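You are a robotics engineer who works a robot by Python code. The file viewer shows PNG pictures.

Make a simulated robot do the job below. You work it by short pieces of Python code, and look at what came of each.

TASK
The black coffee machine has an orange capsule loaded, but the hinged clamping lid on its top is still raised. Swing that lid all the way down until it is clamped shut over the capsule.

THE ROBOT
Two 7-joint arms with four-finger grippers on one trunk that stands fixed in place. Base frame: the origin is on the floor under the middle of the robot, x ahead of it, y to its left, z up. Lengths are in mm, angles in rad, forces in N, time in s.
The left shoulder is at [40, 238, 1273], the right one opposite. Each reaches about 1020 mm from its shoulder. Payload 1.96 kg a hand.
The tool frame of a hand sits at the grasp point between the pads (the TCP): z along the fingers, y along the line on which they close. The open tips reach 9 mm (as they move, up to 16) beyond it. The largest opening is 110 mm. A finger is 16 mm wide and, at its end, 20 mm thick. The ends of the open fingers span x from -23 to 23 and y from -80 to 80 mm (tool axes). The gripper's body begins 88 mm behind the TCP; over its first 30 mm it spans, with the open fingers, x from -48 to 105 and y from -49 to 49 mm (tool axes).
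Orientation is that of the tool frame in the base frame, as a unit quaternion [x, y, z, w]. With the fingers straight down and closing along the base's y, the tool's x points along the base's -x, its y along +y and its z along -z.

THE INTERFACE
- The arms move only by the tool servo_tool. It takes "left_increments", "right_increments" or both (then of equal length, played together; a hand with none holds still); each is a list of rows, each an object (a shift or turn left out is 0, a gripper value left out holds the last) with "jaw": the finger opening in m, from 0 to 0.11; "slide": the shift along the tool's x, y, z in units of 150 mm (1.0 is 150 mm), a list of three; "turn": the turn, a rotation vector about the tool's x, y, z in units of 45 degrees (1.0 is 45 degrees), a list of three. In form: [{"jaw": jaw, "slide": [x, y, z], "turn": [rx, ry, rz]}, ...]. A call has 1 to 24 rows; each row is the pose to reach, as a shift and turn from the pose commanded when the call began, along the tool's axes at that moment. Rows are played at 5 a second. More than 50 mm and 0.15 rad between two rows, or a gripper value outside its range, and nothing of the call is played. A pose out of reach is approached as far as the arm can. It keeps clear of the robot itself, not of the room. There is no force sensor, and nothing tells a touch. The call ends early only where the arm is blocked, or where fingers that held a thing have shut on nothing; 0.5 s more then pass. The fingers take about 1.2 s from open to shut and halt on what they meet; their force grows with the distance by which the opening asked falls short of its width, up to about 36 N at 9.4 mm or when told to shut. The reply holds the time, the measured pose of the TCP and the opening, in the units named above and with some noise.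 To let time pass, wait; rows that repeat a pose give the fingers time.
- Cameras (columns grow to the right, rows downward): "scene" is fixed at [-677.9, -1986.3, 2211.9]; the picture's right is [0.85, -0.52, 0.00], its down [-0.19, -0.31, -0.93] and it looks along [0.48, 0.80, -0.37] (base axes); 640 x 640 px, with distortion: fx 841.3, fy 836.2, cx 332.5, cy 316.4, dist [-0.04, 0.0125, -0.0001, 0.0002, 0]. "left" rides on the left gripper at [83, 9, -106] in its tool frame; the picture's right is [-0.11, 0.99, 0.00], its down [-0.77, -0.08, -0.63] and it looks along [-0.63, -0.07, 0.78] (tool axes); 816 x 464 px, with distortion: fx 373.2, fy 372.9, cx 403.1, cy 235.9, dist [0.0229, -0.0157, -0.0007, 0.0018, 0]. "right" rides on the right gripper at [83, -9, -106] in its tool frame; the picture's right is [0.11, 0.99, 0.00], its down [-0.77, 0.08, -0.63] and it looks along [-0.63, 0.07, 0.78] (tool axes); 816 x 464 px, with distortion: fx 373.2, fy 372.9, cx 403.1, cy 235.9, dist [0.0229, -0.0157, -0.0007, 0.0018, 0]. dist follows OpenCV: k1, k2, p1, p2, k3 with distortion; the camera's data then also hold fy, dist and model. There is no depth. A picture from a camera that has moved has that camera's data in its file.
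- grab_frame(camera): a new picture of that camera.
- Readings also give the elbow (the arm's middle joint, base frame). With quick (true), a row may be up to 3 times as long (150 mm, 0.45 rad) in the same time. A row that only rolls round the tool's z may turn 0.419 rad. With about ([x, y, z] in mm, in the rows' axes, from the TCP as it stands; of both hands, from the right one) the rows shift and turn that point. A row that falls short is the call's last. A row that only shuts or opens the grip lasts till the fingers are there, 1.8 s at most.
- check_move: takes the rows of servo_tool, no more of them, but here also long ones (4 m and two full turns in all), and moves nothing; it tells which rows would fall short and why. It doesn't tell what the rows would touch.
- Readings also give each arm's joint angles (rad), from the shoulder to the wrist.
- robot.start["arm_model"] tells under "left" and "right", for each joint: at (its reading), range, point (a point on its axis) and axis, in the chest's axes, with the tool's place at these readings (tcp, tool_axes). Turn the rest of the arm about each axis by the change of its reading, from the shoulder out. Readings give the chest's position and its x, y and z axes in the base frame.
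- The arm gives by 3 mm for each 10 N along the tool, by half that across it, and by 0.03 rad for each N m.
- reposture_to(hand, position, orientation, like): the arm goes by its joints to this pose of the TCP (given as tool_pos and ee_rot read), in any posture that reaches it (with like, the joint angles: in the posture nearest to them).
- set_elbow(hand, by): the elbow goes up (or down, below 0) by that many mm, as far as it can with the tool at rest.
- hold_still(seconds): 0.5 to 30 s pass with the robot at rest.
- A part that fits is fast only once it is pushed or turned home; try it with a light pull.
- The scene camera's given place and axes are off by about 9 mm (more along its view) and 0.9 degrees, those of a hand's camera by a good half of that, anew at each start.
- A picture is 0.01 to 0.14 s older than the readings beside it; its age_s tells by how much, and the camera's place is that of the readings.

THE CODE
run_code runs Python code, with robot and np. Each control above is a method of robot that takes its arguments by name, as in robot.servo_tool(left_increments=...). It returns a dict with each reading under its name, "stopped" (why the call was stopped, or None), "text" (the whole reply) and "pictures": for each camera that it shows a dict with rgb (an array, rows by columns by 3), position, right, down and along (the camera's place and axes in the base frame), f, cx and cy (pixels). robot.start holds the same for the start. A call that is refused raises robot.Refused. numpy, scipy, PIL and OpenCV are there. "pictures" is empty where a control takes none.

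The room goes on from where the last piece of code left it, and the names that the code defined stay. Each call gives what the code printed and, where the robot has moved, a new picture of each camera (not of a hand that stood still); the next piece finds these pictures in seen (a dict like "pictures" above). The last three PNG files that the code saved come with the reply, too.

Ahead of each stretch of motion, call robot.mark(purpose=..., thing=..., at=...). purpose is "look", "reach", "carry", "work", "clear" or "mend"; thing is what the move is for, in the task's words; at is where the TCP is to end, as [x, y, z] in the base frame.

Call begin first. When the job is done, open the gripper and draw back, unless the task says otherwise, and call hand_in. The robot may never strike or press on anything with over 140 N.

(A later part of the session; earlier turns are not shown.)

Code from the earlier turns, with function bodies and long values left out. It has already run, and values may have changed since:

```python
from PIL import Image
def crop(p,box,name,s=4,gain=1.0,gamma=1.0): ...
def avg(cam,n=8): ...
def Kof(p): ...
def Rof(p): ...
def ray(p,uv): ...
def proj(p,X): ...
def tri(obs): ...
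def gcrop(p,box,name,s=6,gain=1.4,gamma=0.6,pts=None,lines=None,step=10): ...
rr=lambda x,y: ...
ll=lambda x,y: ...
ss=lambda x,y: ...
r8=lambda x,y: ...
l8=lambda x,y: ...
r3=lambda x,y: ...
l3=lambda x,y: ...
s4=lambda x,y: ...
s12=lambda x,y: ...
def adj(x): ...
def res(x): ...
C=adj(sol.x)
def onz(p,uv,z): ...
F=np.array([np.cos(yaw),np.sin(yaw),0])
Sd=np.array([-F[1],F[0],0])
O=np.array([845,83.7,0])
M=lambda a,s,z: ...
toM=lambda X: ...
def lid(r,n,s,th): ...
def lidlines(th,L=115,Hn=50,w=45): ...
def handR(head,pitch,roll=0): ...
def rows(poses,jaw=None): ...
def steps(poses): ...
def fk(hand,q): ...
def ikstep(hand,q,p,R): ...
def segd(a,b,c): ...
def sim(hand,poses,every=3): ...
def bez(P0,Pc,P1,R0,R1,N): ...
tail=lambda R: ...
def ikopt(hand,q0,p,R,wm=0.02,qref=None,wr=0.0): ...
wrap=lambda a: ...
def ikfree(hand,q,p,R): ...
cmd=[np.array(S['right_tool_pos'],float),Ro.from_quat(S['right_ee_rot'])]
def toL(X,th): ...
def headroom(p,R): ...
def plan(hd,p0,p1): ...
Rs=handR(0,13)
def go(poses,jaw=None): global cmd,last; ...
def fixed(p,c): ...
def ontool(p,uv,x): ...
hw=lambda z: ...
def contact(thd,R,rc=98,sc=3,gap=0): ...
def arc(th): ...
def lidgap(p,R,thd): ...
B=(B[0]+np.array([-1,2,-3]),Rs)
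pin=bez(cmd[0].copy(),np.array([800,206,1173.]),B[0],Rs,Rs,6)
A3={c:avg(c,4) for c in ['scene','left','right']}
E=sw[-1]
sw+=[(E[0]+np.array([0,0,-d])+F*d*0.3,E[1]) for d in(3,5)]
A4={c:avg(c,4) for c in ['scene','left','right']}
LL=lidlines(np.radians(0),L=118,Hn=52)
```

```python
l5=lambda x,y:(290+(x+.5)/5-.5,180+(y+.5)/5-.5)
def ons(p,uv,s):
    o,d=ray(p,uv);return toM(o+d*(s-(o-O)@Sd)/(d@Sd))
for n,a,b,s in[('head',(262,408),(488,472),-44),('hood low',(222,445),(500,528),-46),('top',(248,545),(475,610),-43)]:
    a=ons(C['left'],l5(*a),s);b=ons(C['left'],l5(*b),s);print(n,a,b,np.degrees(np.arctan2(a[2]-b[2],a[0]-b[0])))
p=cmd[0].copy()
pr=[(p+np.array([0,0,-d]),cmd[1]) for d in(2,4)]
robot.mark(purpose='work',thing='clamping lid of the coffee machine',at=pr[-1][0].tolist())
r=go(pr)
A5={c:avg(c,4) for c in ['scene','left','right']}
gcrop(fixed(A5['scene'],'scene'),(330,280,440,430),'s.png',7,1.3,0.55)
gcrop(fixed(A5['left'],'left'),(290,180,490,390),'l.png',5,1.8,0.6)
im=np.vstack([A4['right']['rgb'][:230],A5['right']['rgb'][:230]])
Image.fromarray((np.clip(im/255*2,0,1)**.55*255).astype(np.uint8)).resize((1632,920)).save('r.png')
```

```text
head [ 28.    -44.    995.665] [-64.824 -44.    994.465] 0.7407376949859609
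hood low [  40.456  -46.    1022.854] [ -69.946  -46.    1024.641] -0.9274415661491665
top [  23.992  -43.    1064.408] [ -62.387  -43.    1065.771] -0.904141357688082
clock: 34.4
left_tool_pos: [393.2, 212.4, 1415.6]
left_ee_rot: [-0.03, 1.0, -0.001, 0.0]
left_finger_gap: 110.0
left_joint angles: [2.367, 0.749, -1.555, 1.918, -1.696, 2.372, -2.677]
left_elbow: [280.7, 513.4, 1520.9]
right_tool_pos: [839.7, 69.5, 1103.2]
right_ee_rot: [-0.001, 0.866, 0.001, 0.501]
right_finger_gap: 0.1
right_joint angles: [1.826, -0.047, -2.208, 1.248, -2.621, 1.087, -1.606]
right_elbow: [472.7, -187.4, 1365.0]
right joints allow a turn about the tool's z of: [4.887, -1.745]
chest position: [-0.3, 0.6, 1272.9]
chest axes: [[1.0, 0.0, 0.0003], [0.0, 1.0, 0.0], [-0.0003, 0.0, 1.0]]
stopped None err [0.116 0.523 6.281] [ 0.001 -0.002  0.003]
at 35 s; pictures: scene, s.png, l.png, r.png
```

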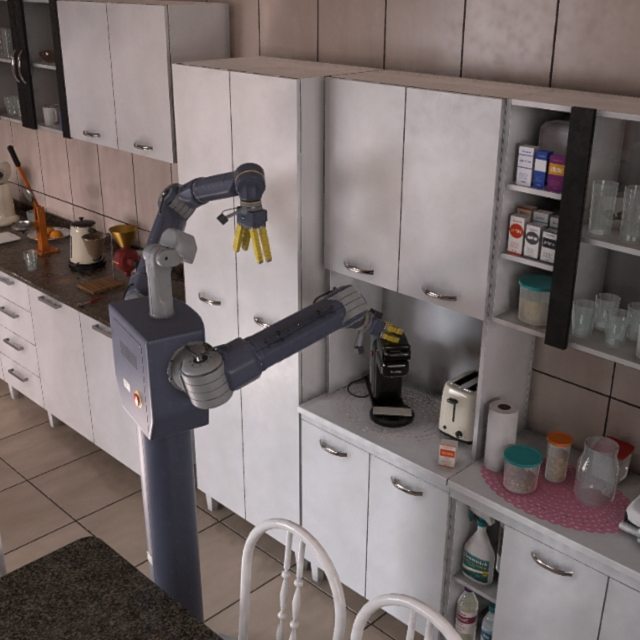

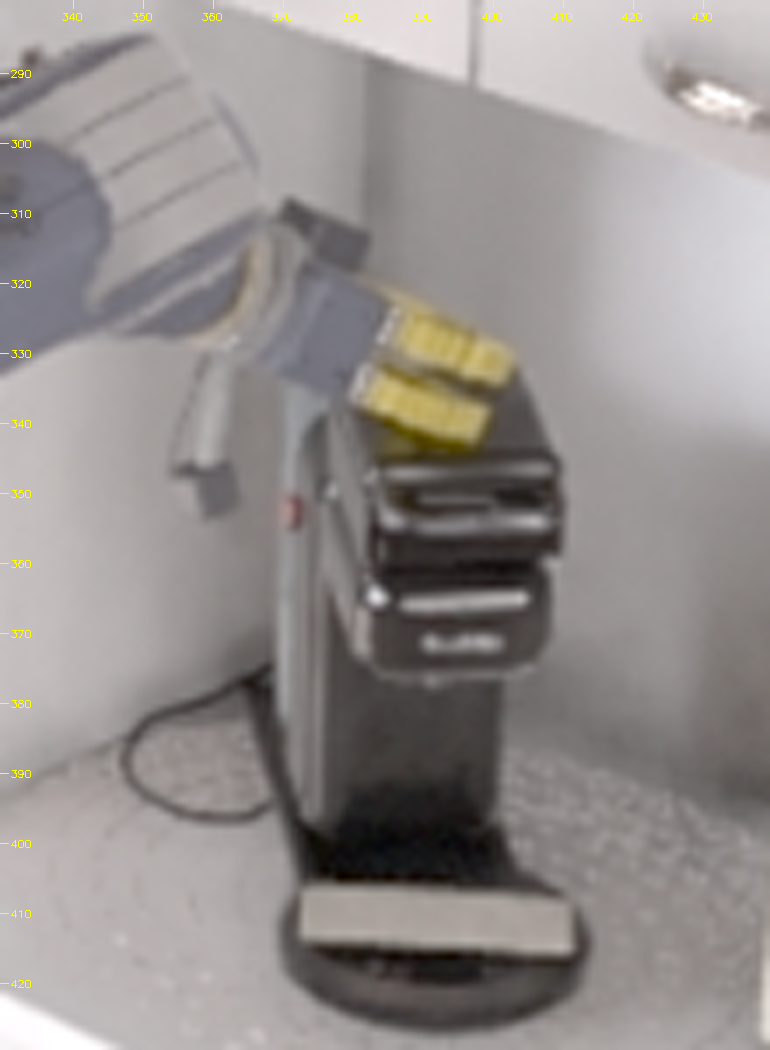

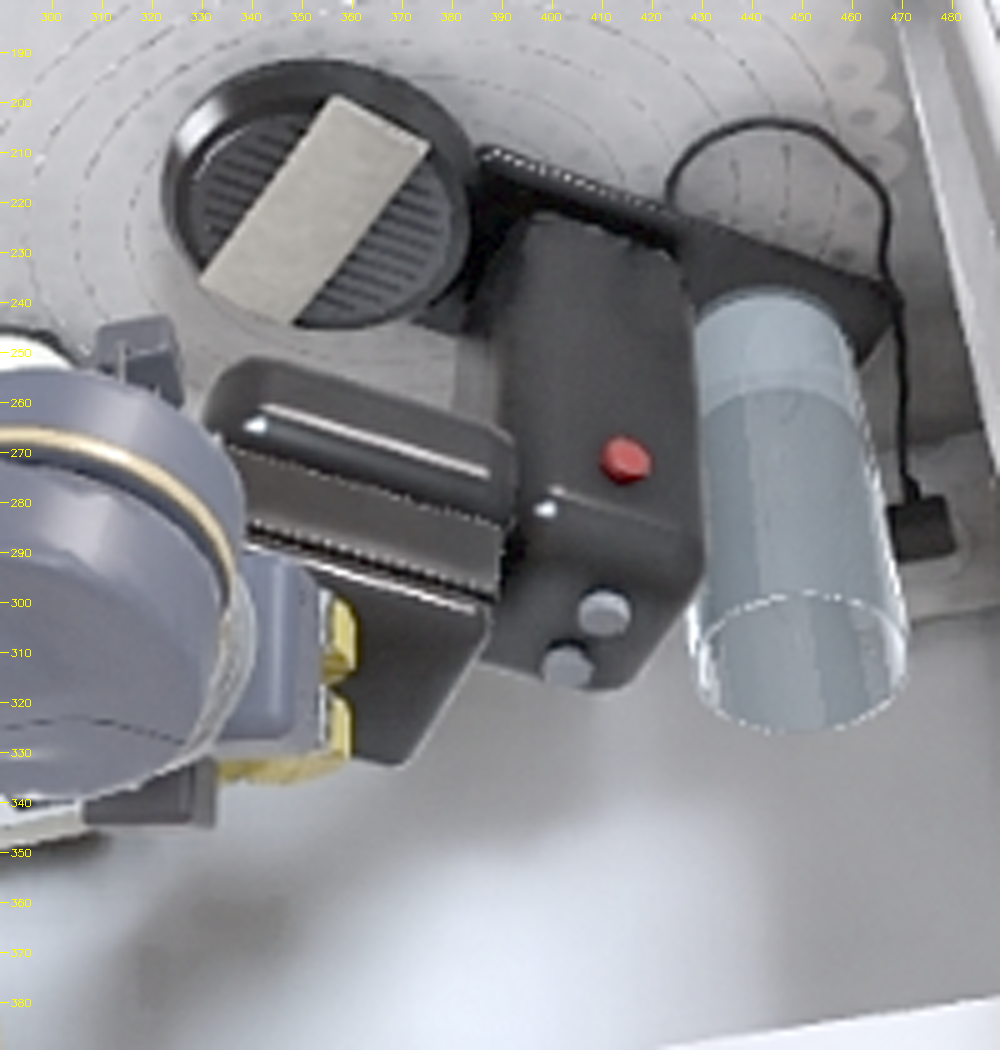

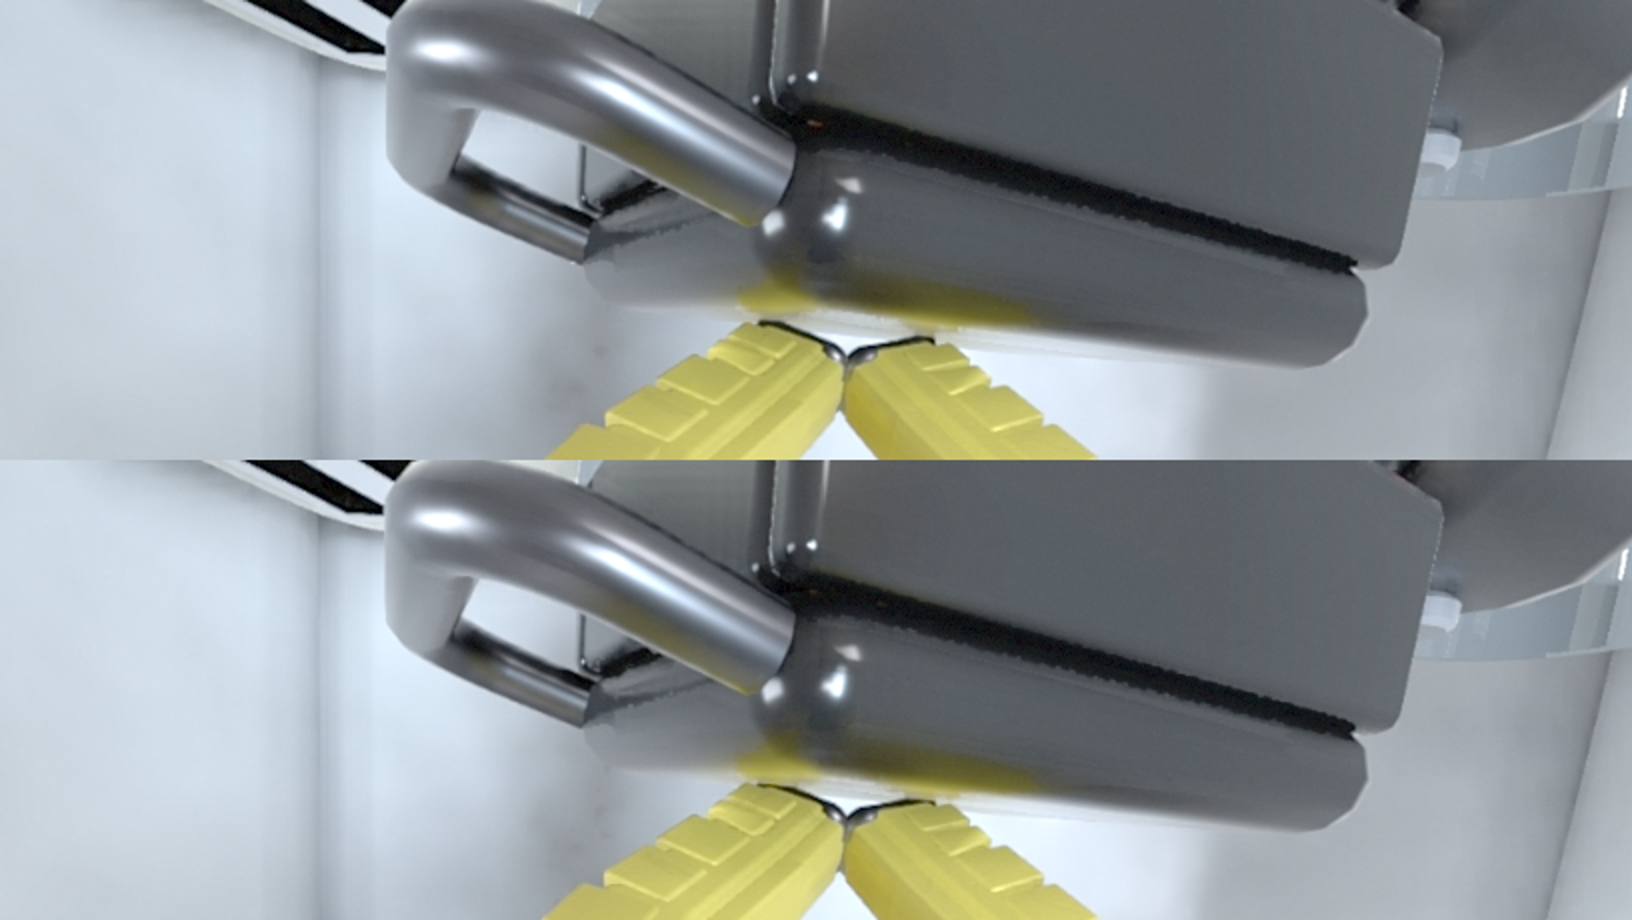

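```python
Pe=np.array([680,45,1175.]);Re=handR(2,42)
out=bez(cmd[0].copy(),np.array([832,68,1165.]),Pe,cmd[1],Re,10)
jaw=[0,0,0,0.03,0.06,0.09,0.11,0.11,0.11,0.11]
ck=robot.check_move(right_increments=rows(out,jaw))['text'];print(ck,steps(out),[round(headroom(*x)) for x in out])
if ck.startswith('every'):
    robot.mark(purpose='clear',thing='clamping lid of the coffee machine',at=Pe.tolist())
    r=go(out,jaw)
    A6={c:avg(c,5) for c in ['scene','left','right']}
    gcrop(fixed(A6['scene'],'scene'),(330,280,440,430),'s.png',7,1.3,0.55)
    gcrop(fixed(A6['left'],'left'),(290,180,490,390),'l.png',5,1.8,0.6)
    gcrop(A6['right'],(200,0,700,260),'r.png',3,2,0.55,step=50)
```

```text
every row is in reach (np.float64(28.755567599459592), 0.028875244044434305) [70, 61, 52, 46, 48, 64, 87, 108, 123, 133]
clock: 40.2
left_tool_pos: [393.7, 212.4, 1415.4]
left_ee_rot: [-0.03, 1.0, -0.001, 0.0]
left_finger_gap: 110.0
left_joint angles: [2.367, 0.749, -1.555, 1.918, -1.696, 2.372, -2.677]
left_elbow: [280.7, 513.4, 1520.9]
right_tool_pos: [680.2, 44.6, 1176.7]
right_ee_rot: [-0.015, 0.913, 0.006, 0.408]
right_finger_gap: 110.0
right_joint angles: [2.121, 0.099, -2.128, 1.789, -2.389, 1.264, -1.627]
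right_elbow: [424.8, -253.9, 1487.0]
right joints allow a turn about the tool's z of: [5.061, -1.745]
chest position: [0.2, 0.6, 1272.9]
chest axes: [[1.0, 0.0, -0.0001], [0.0, 1.0, 0.0], [0.0001, 0.0, 1.0]]
stopped None err [ 0.2 -0.4  1.7] [-0.001 -0.003 -0.003]
at 41 s; pictures: scene, right, s.png, l.png, r.png
```

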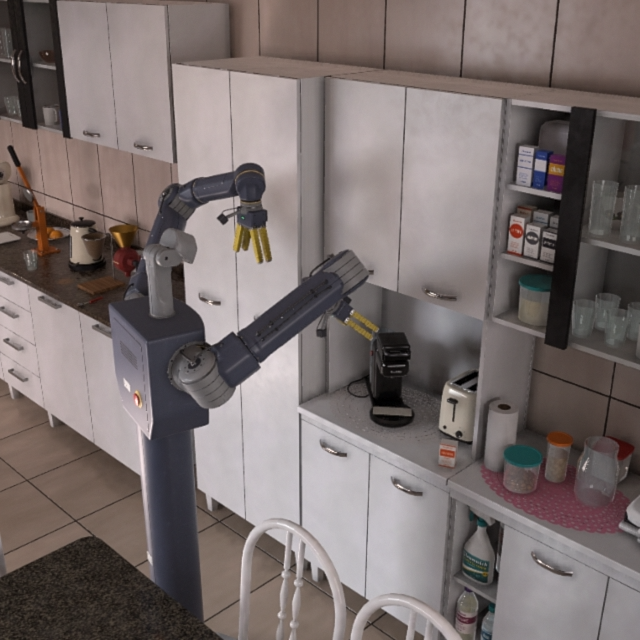

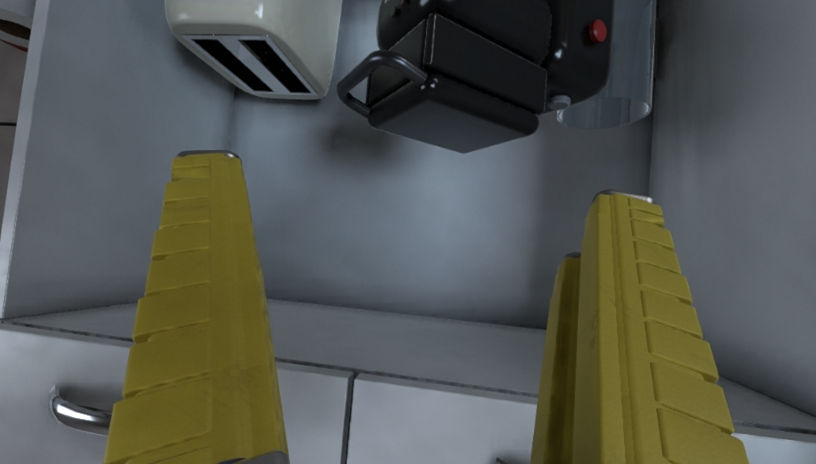

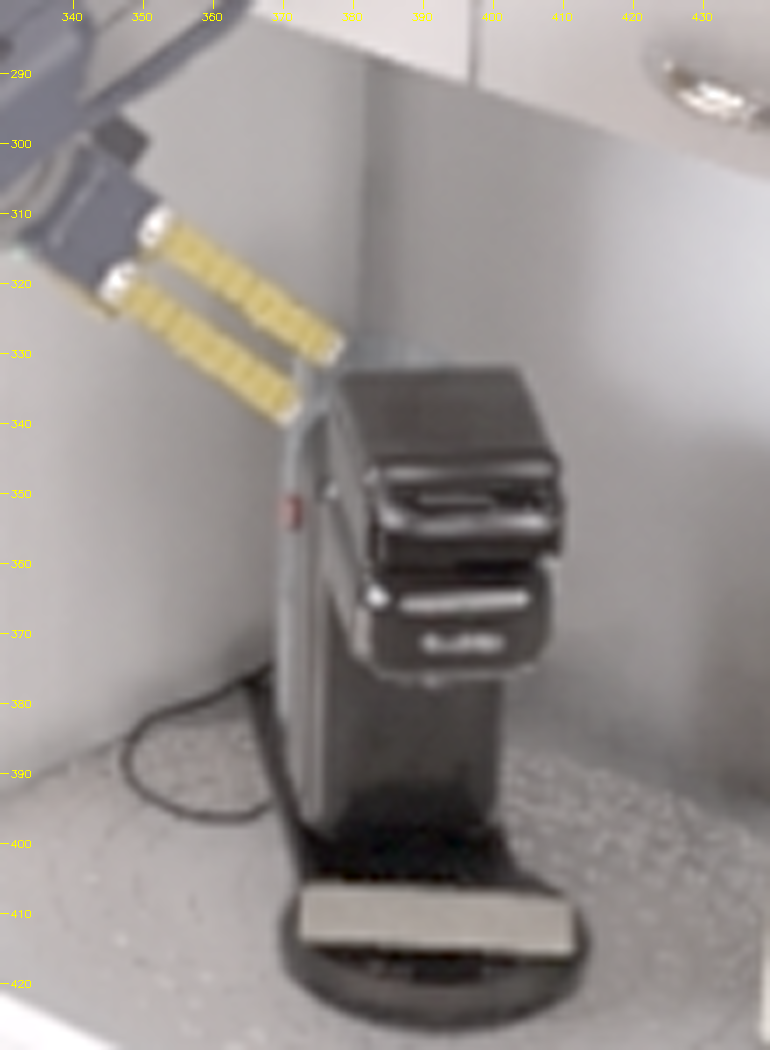

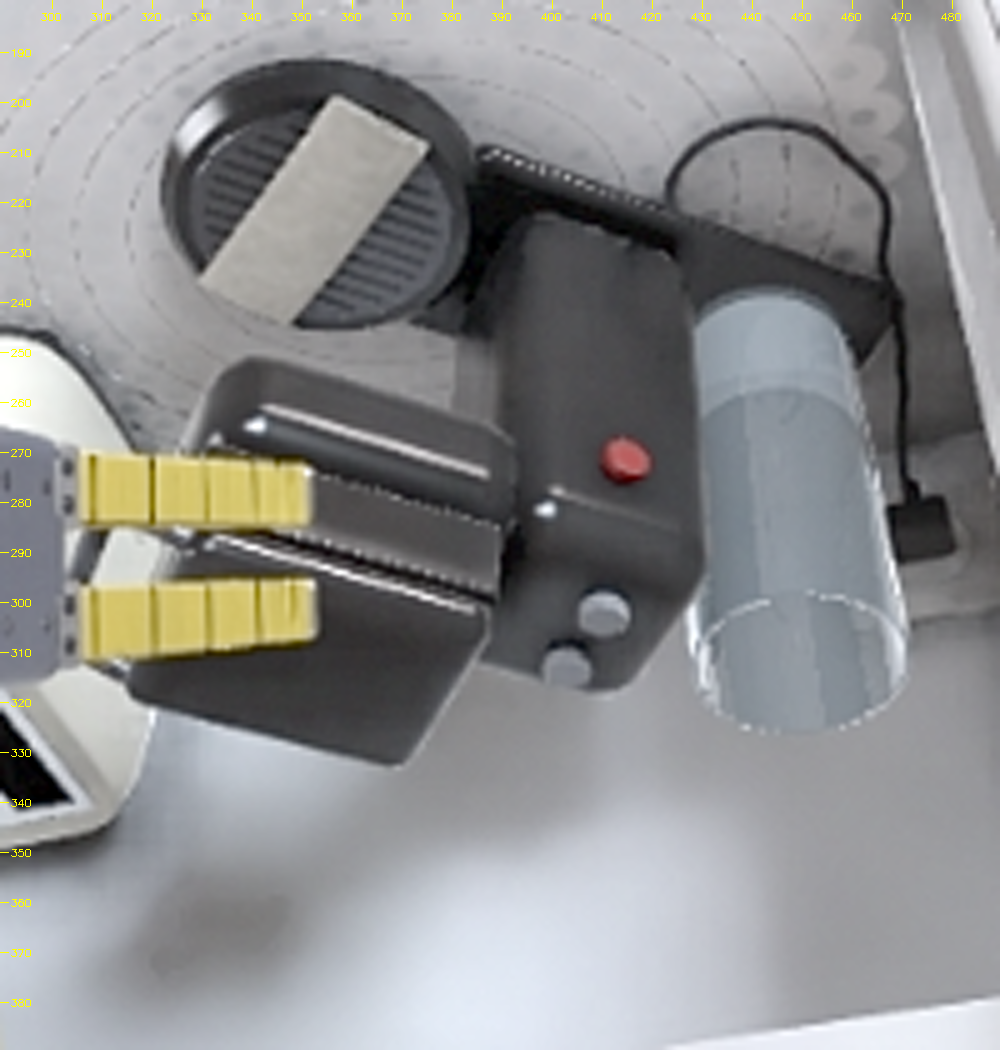

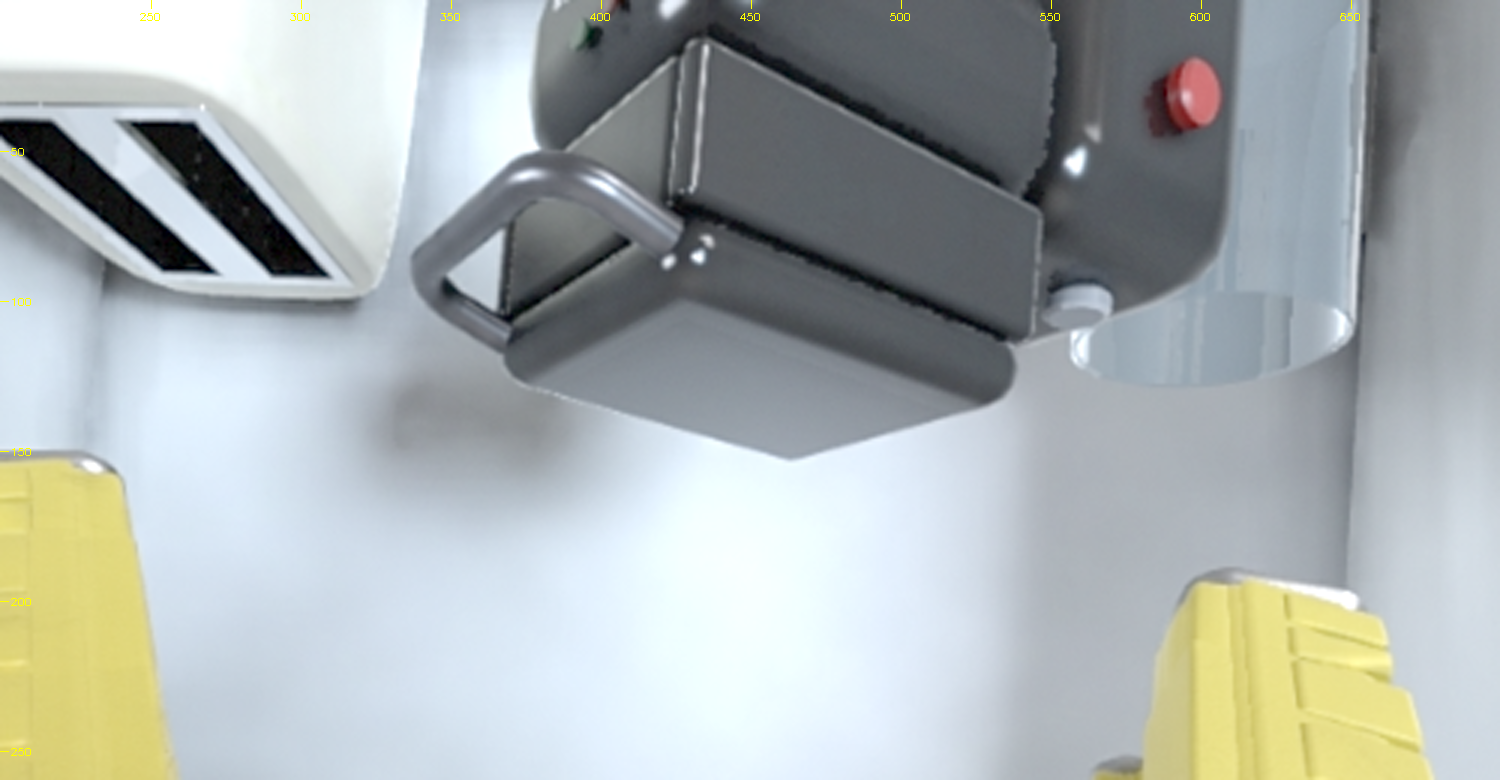

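Request:
hand_in()

```text
Handed in.
```

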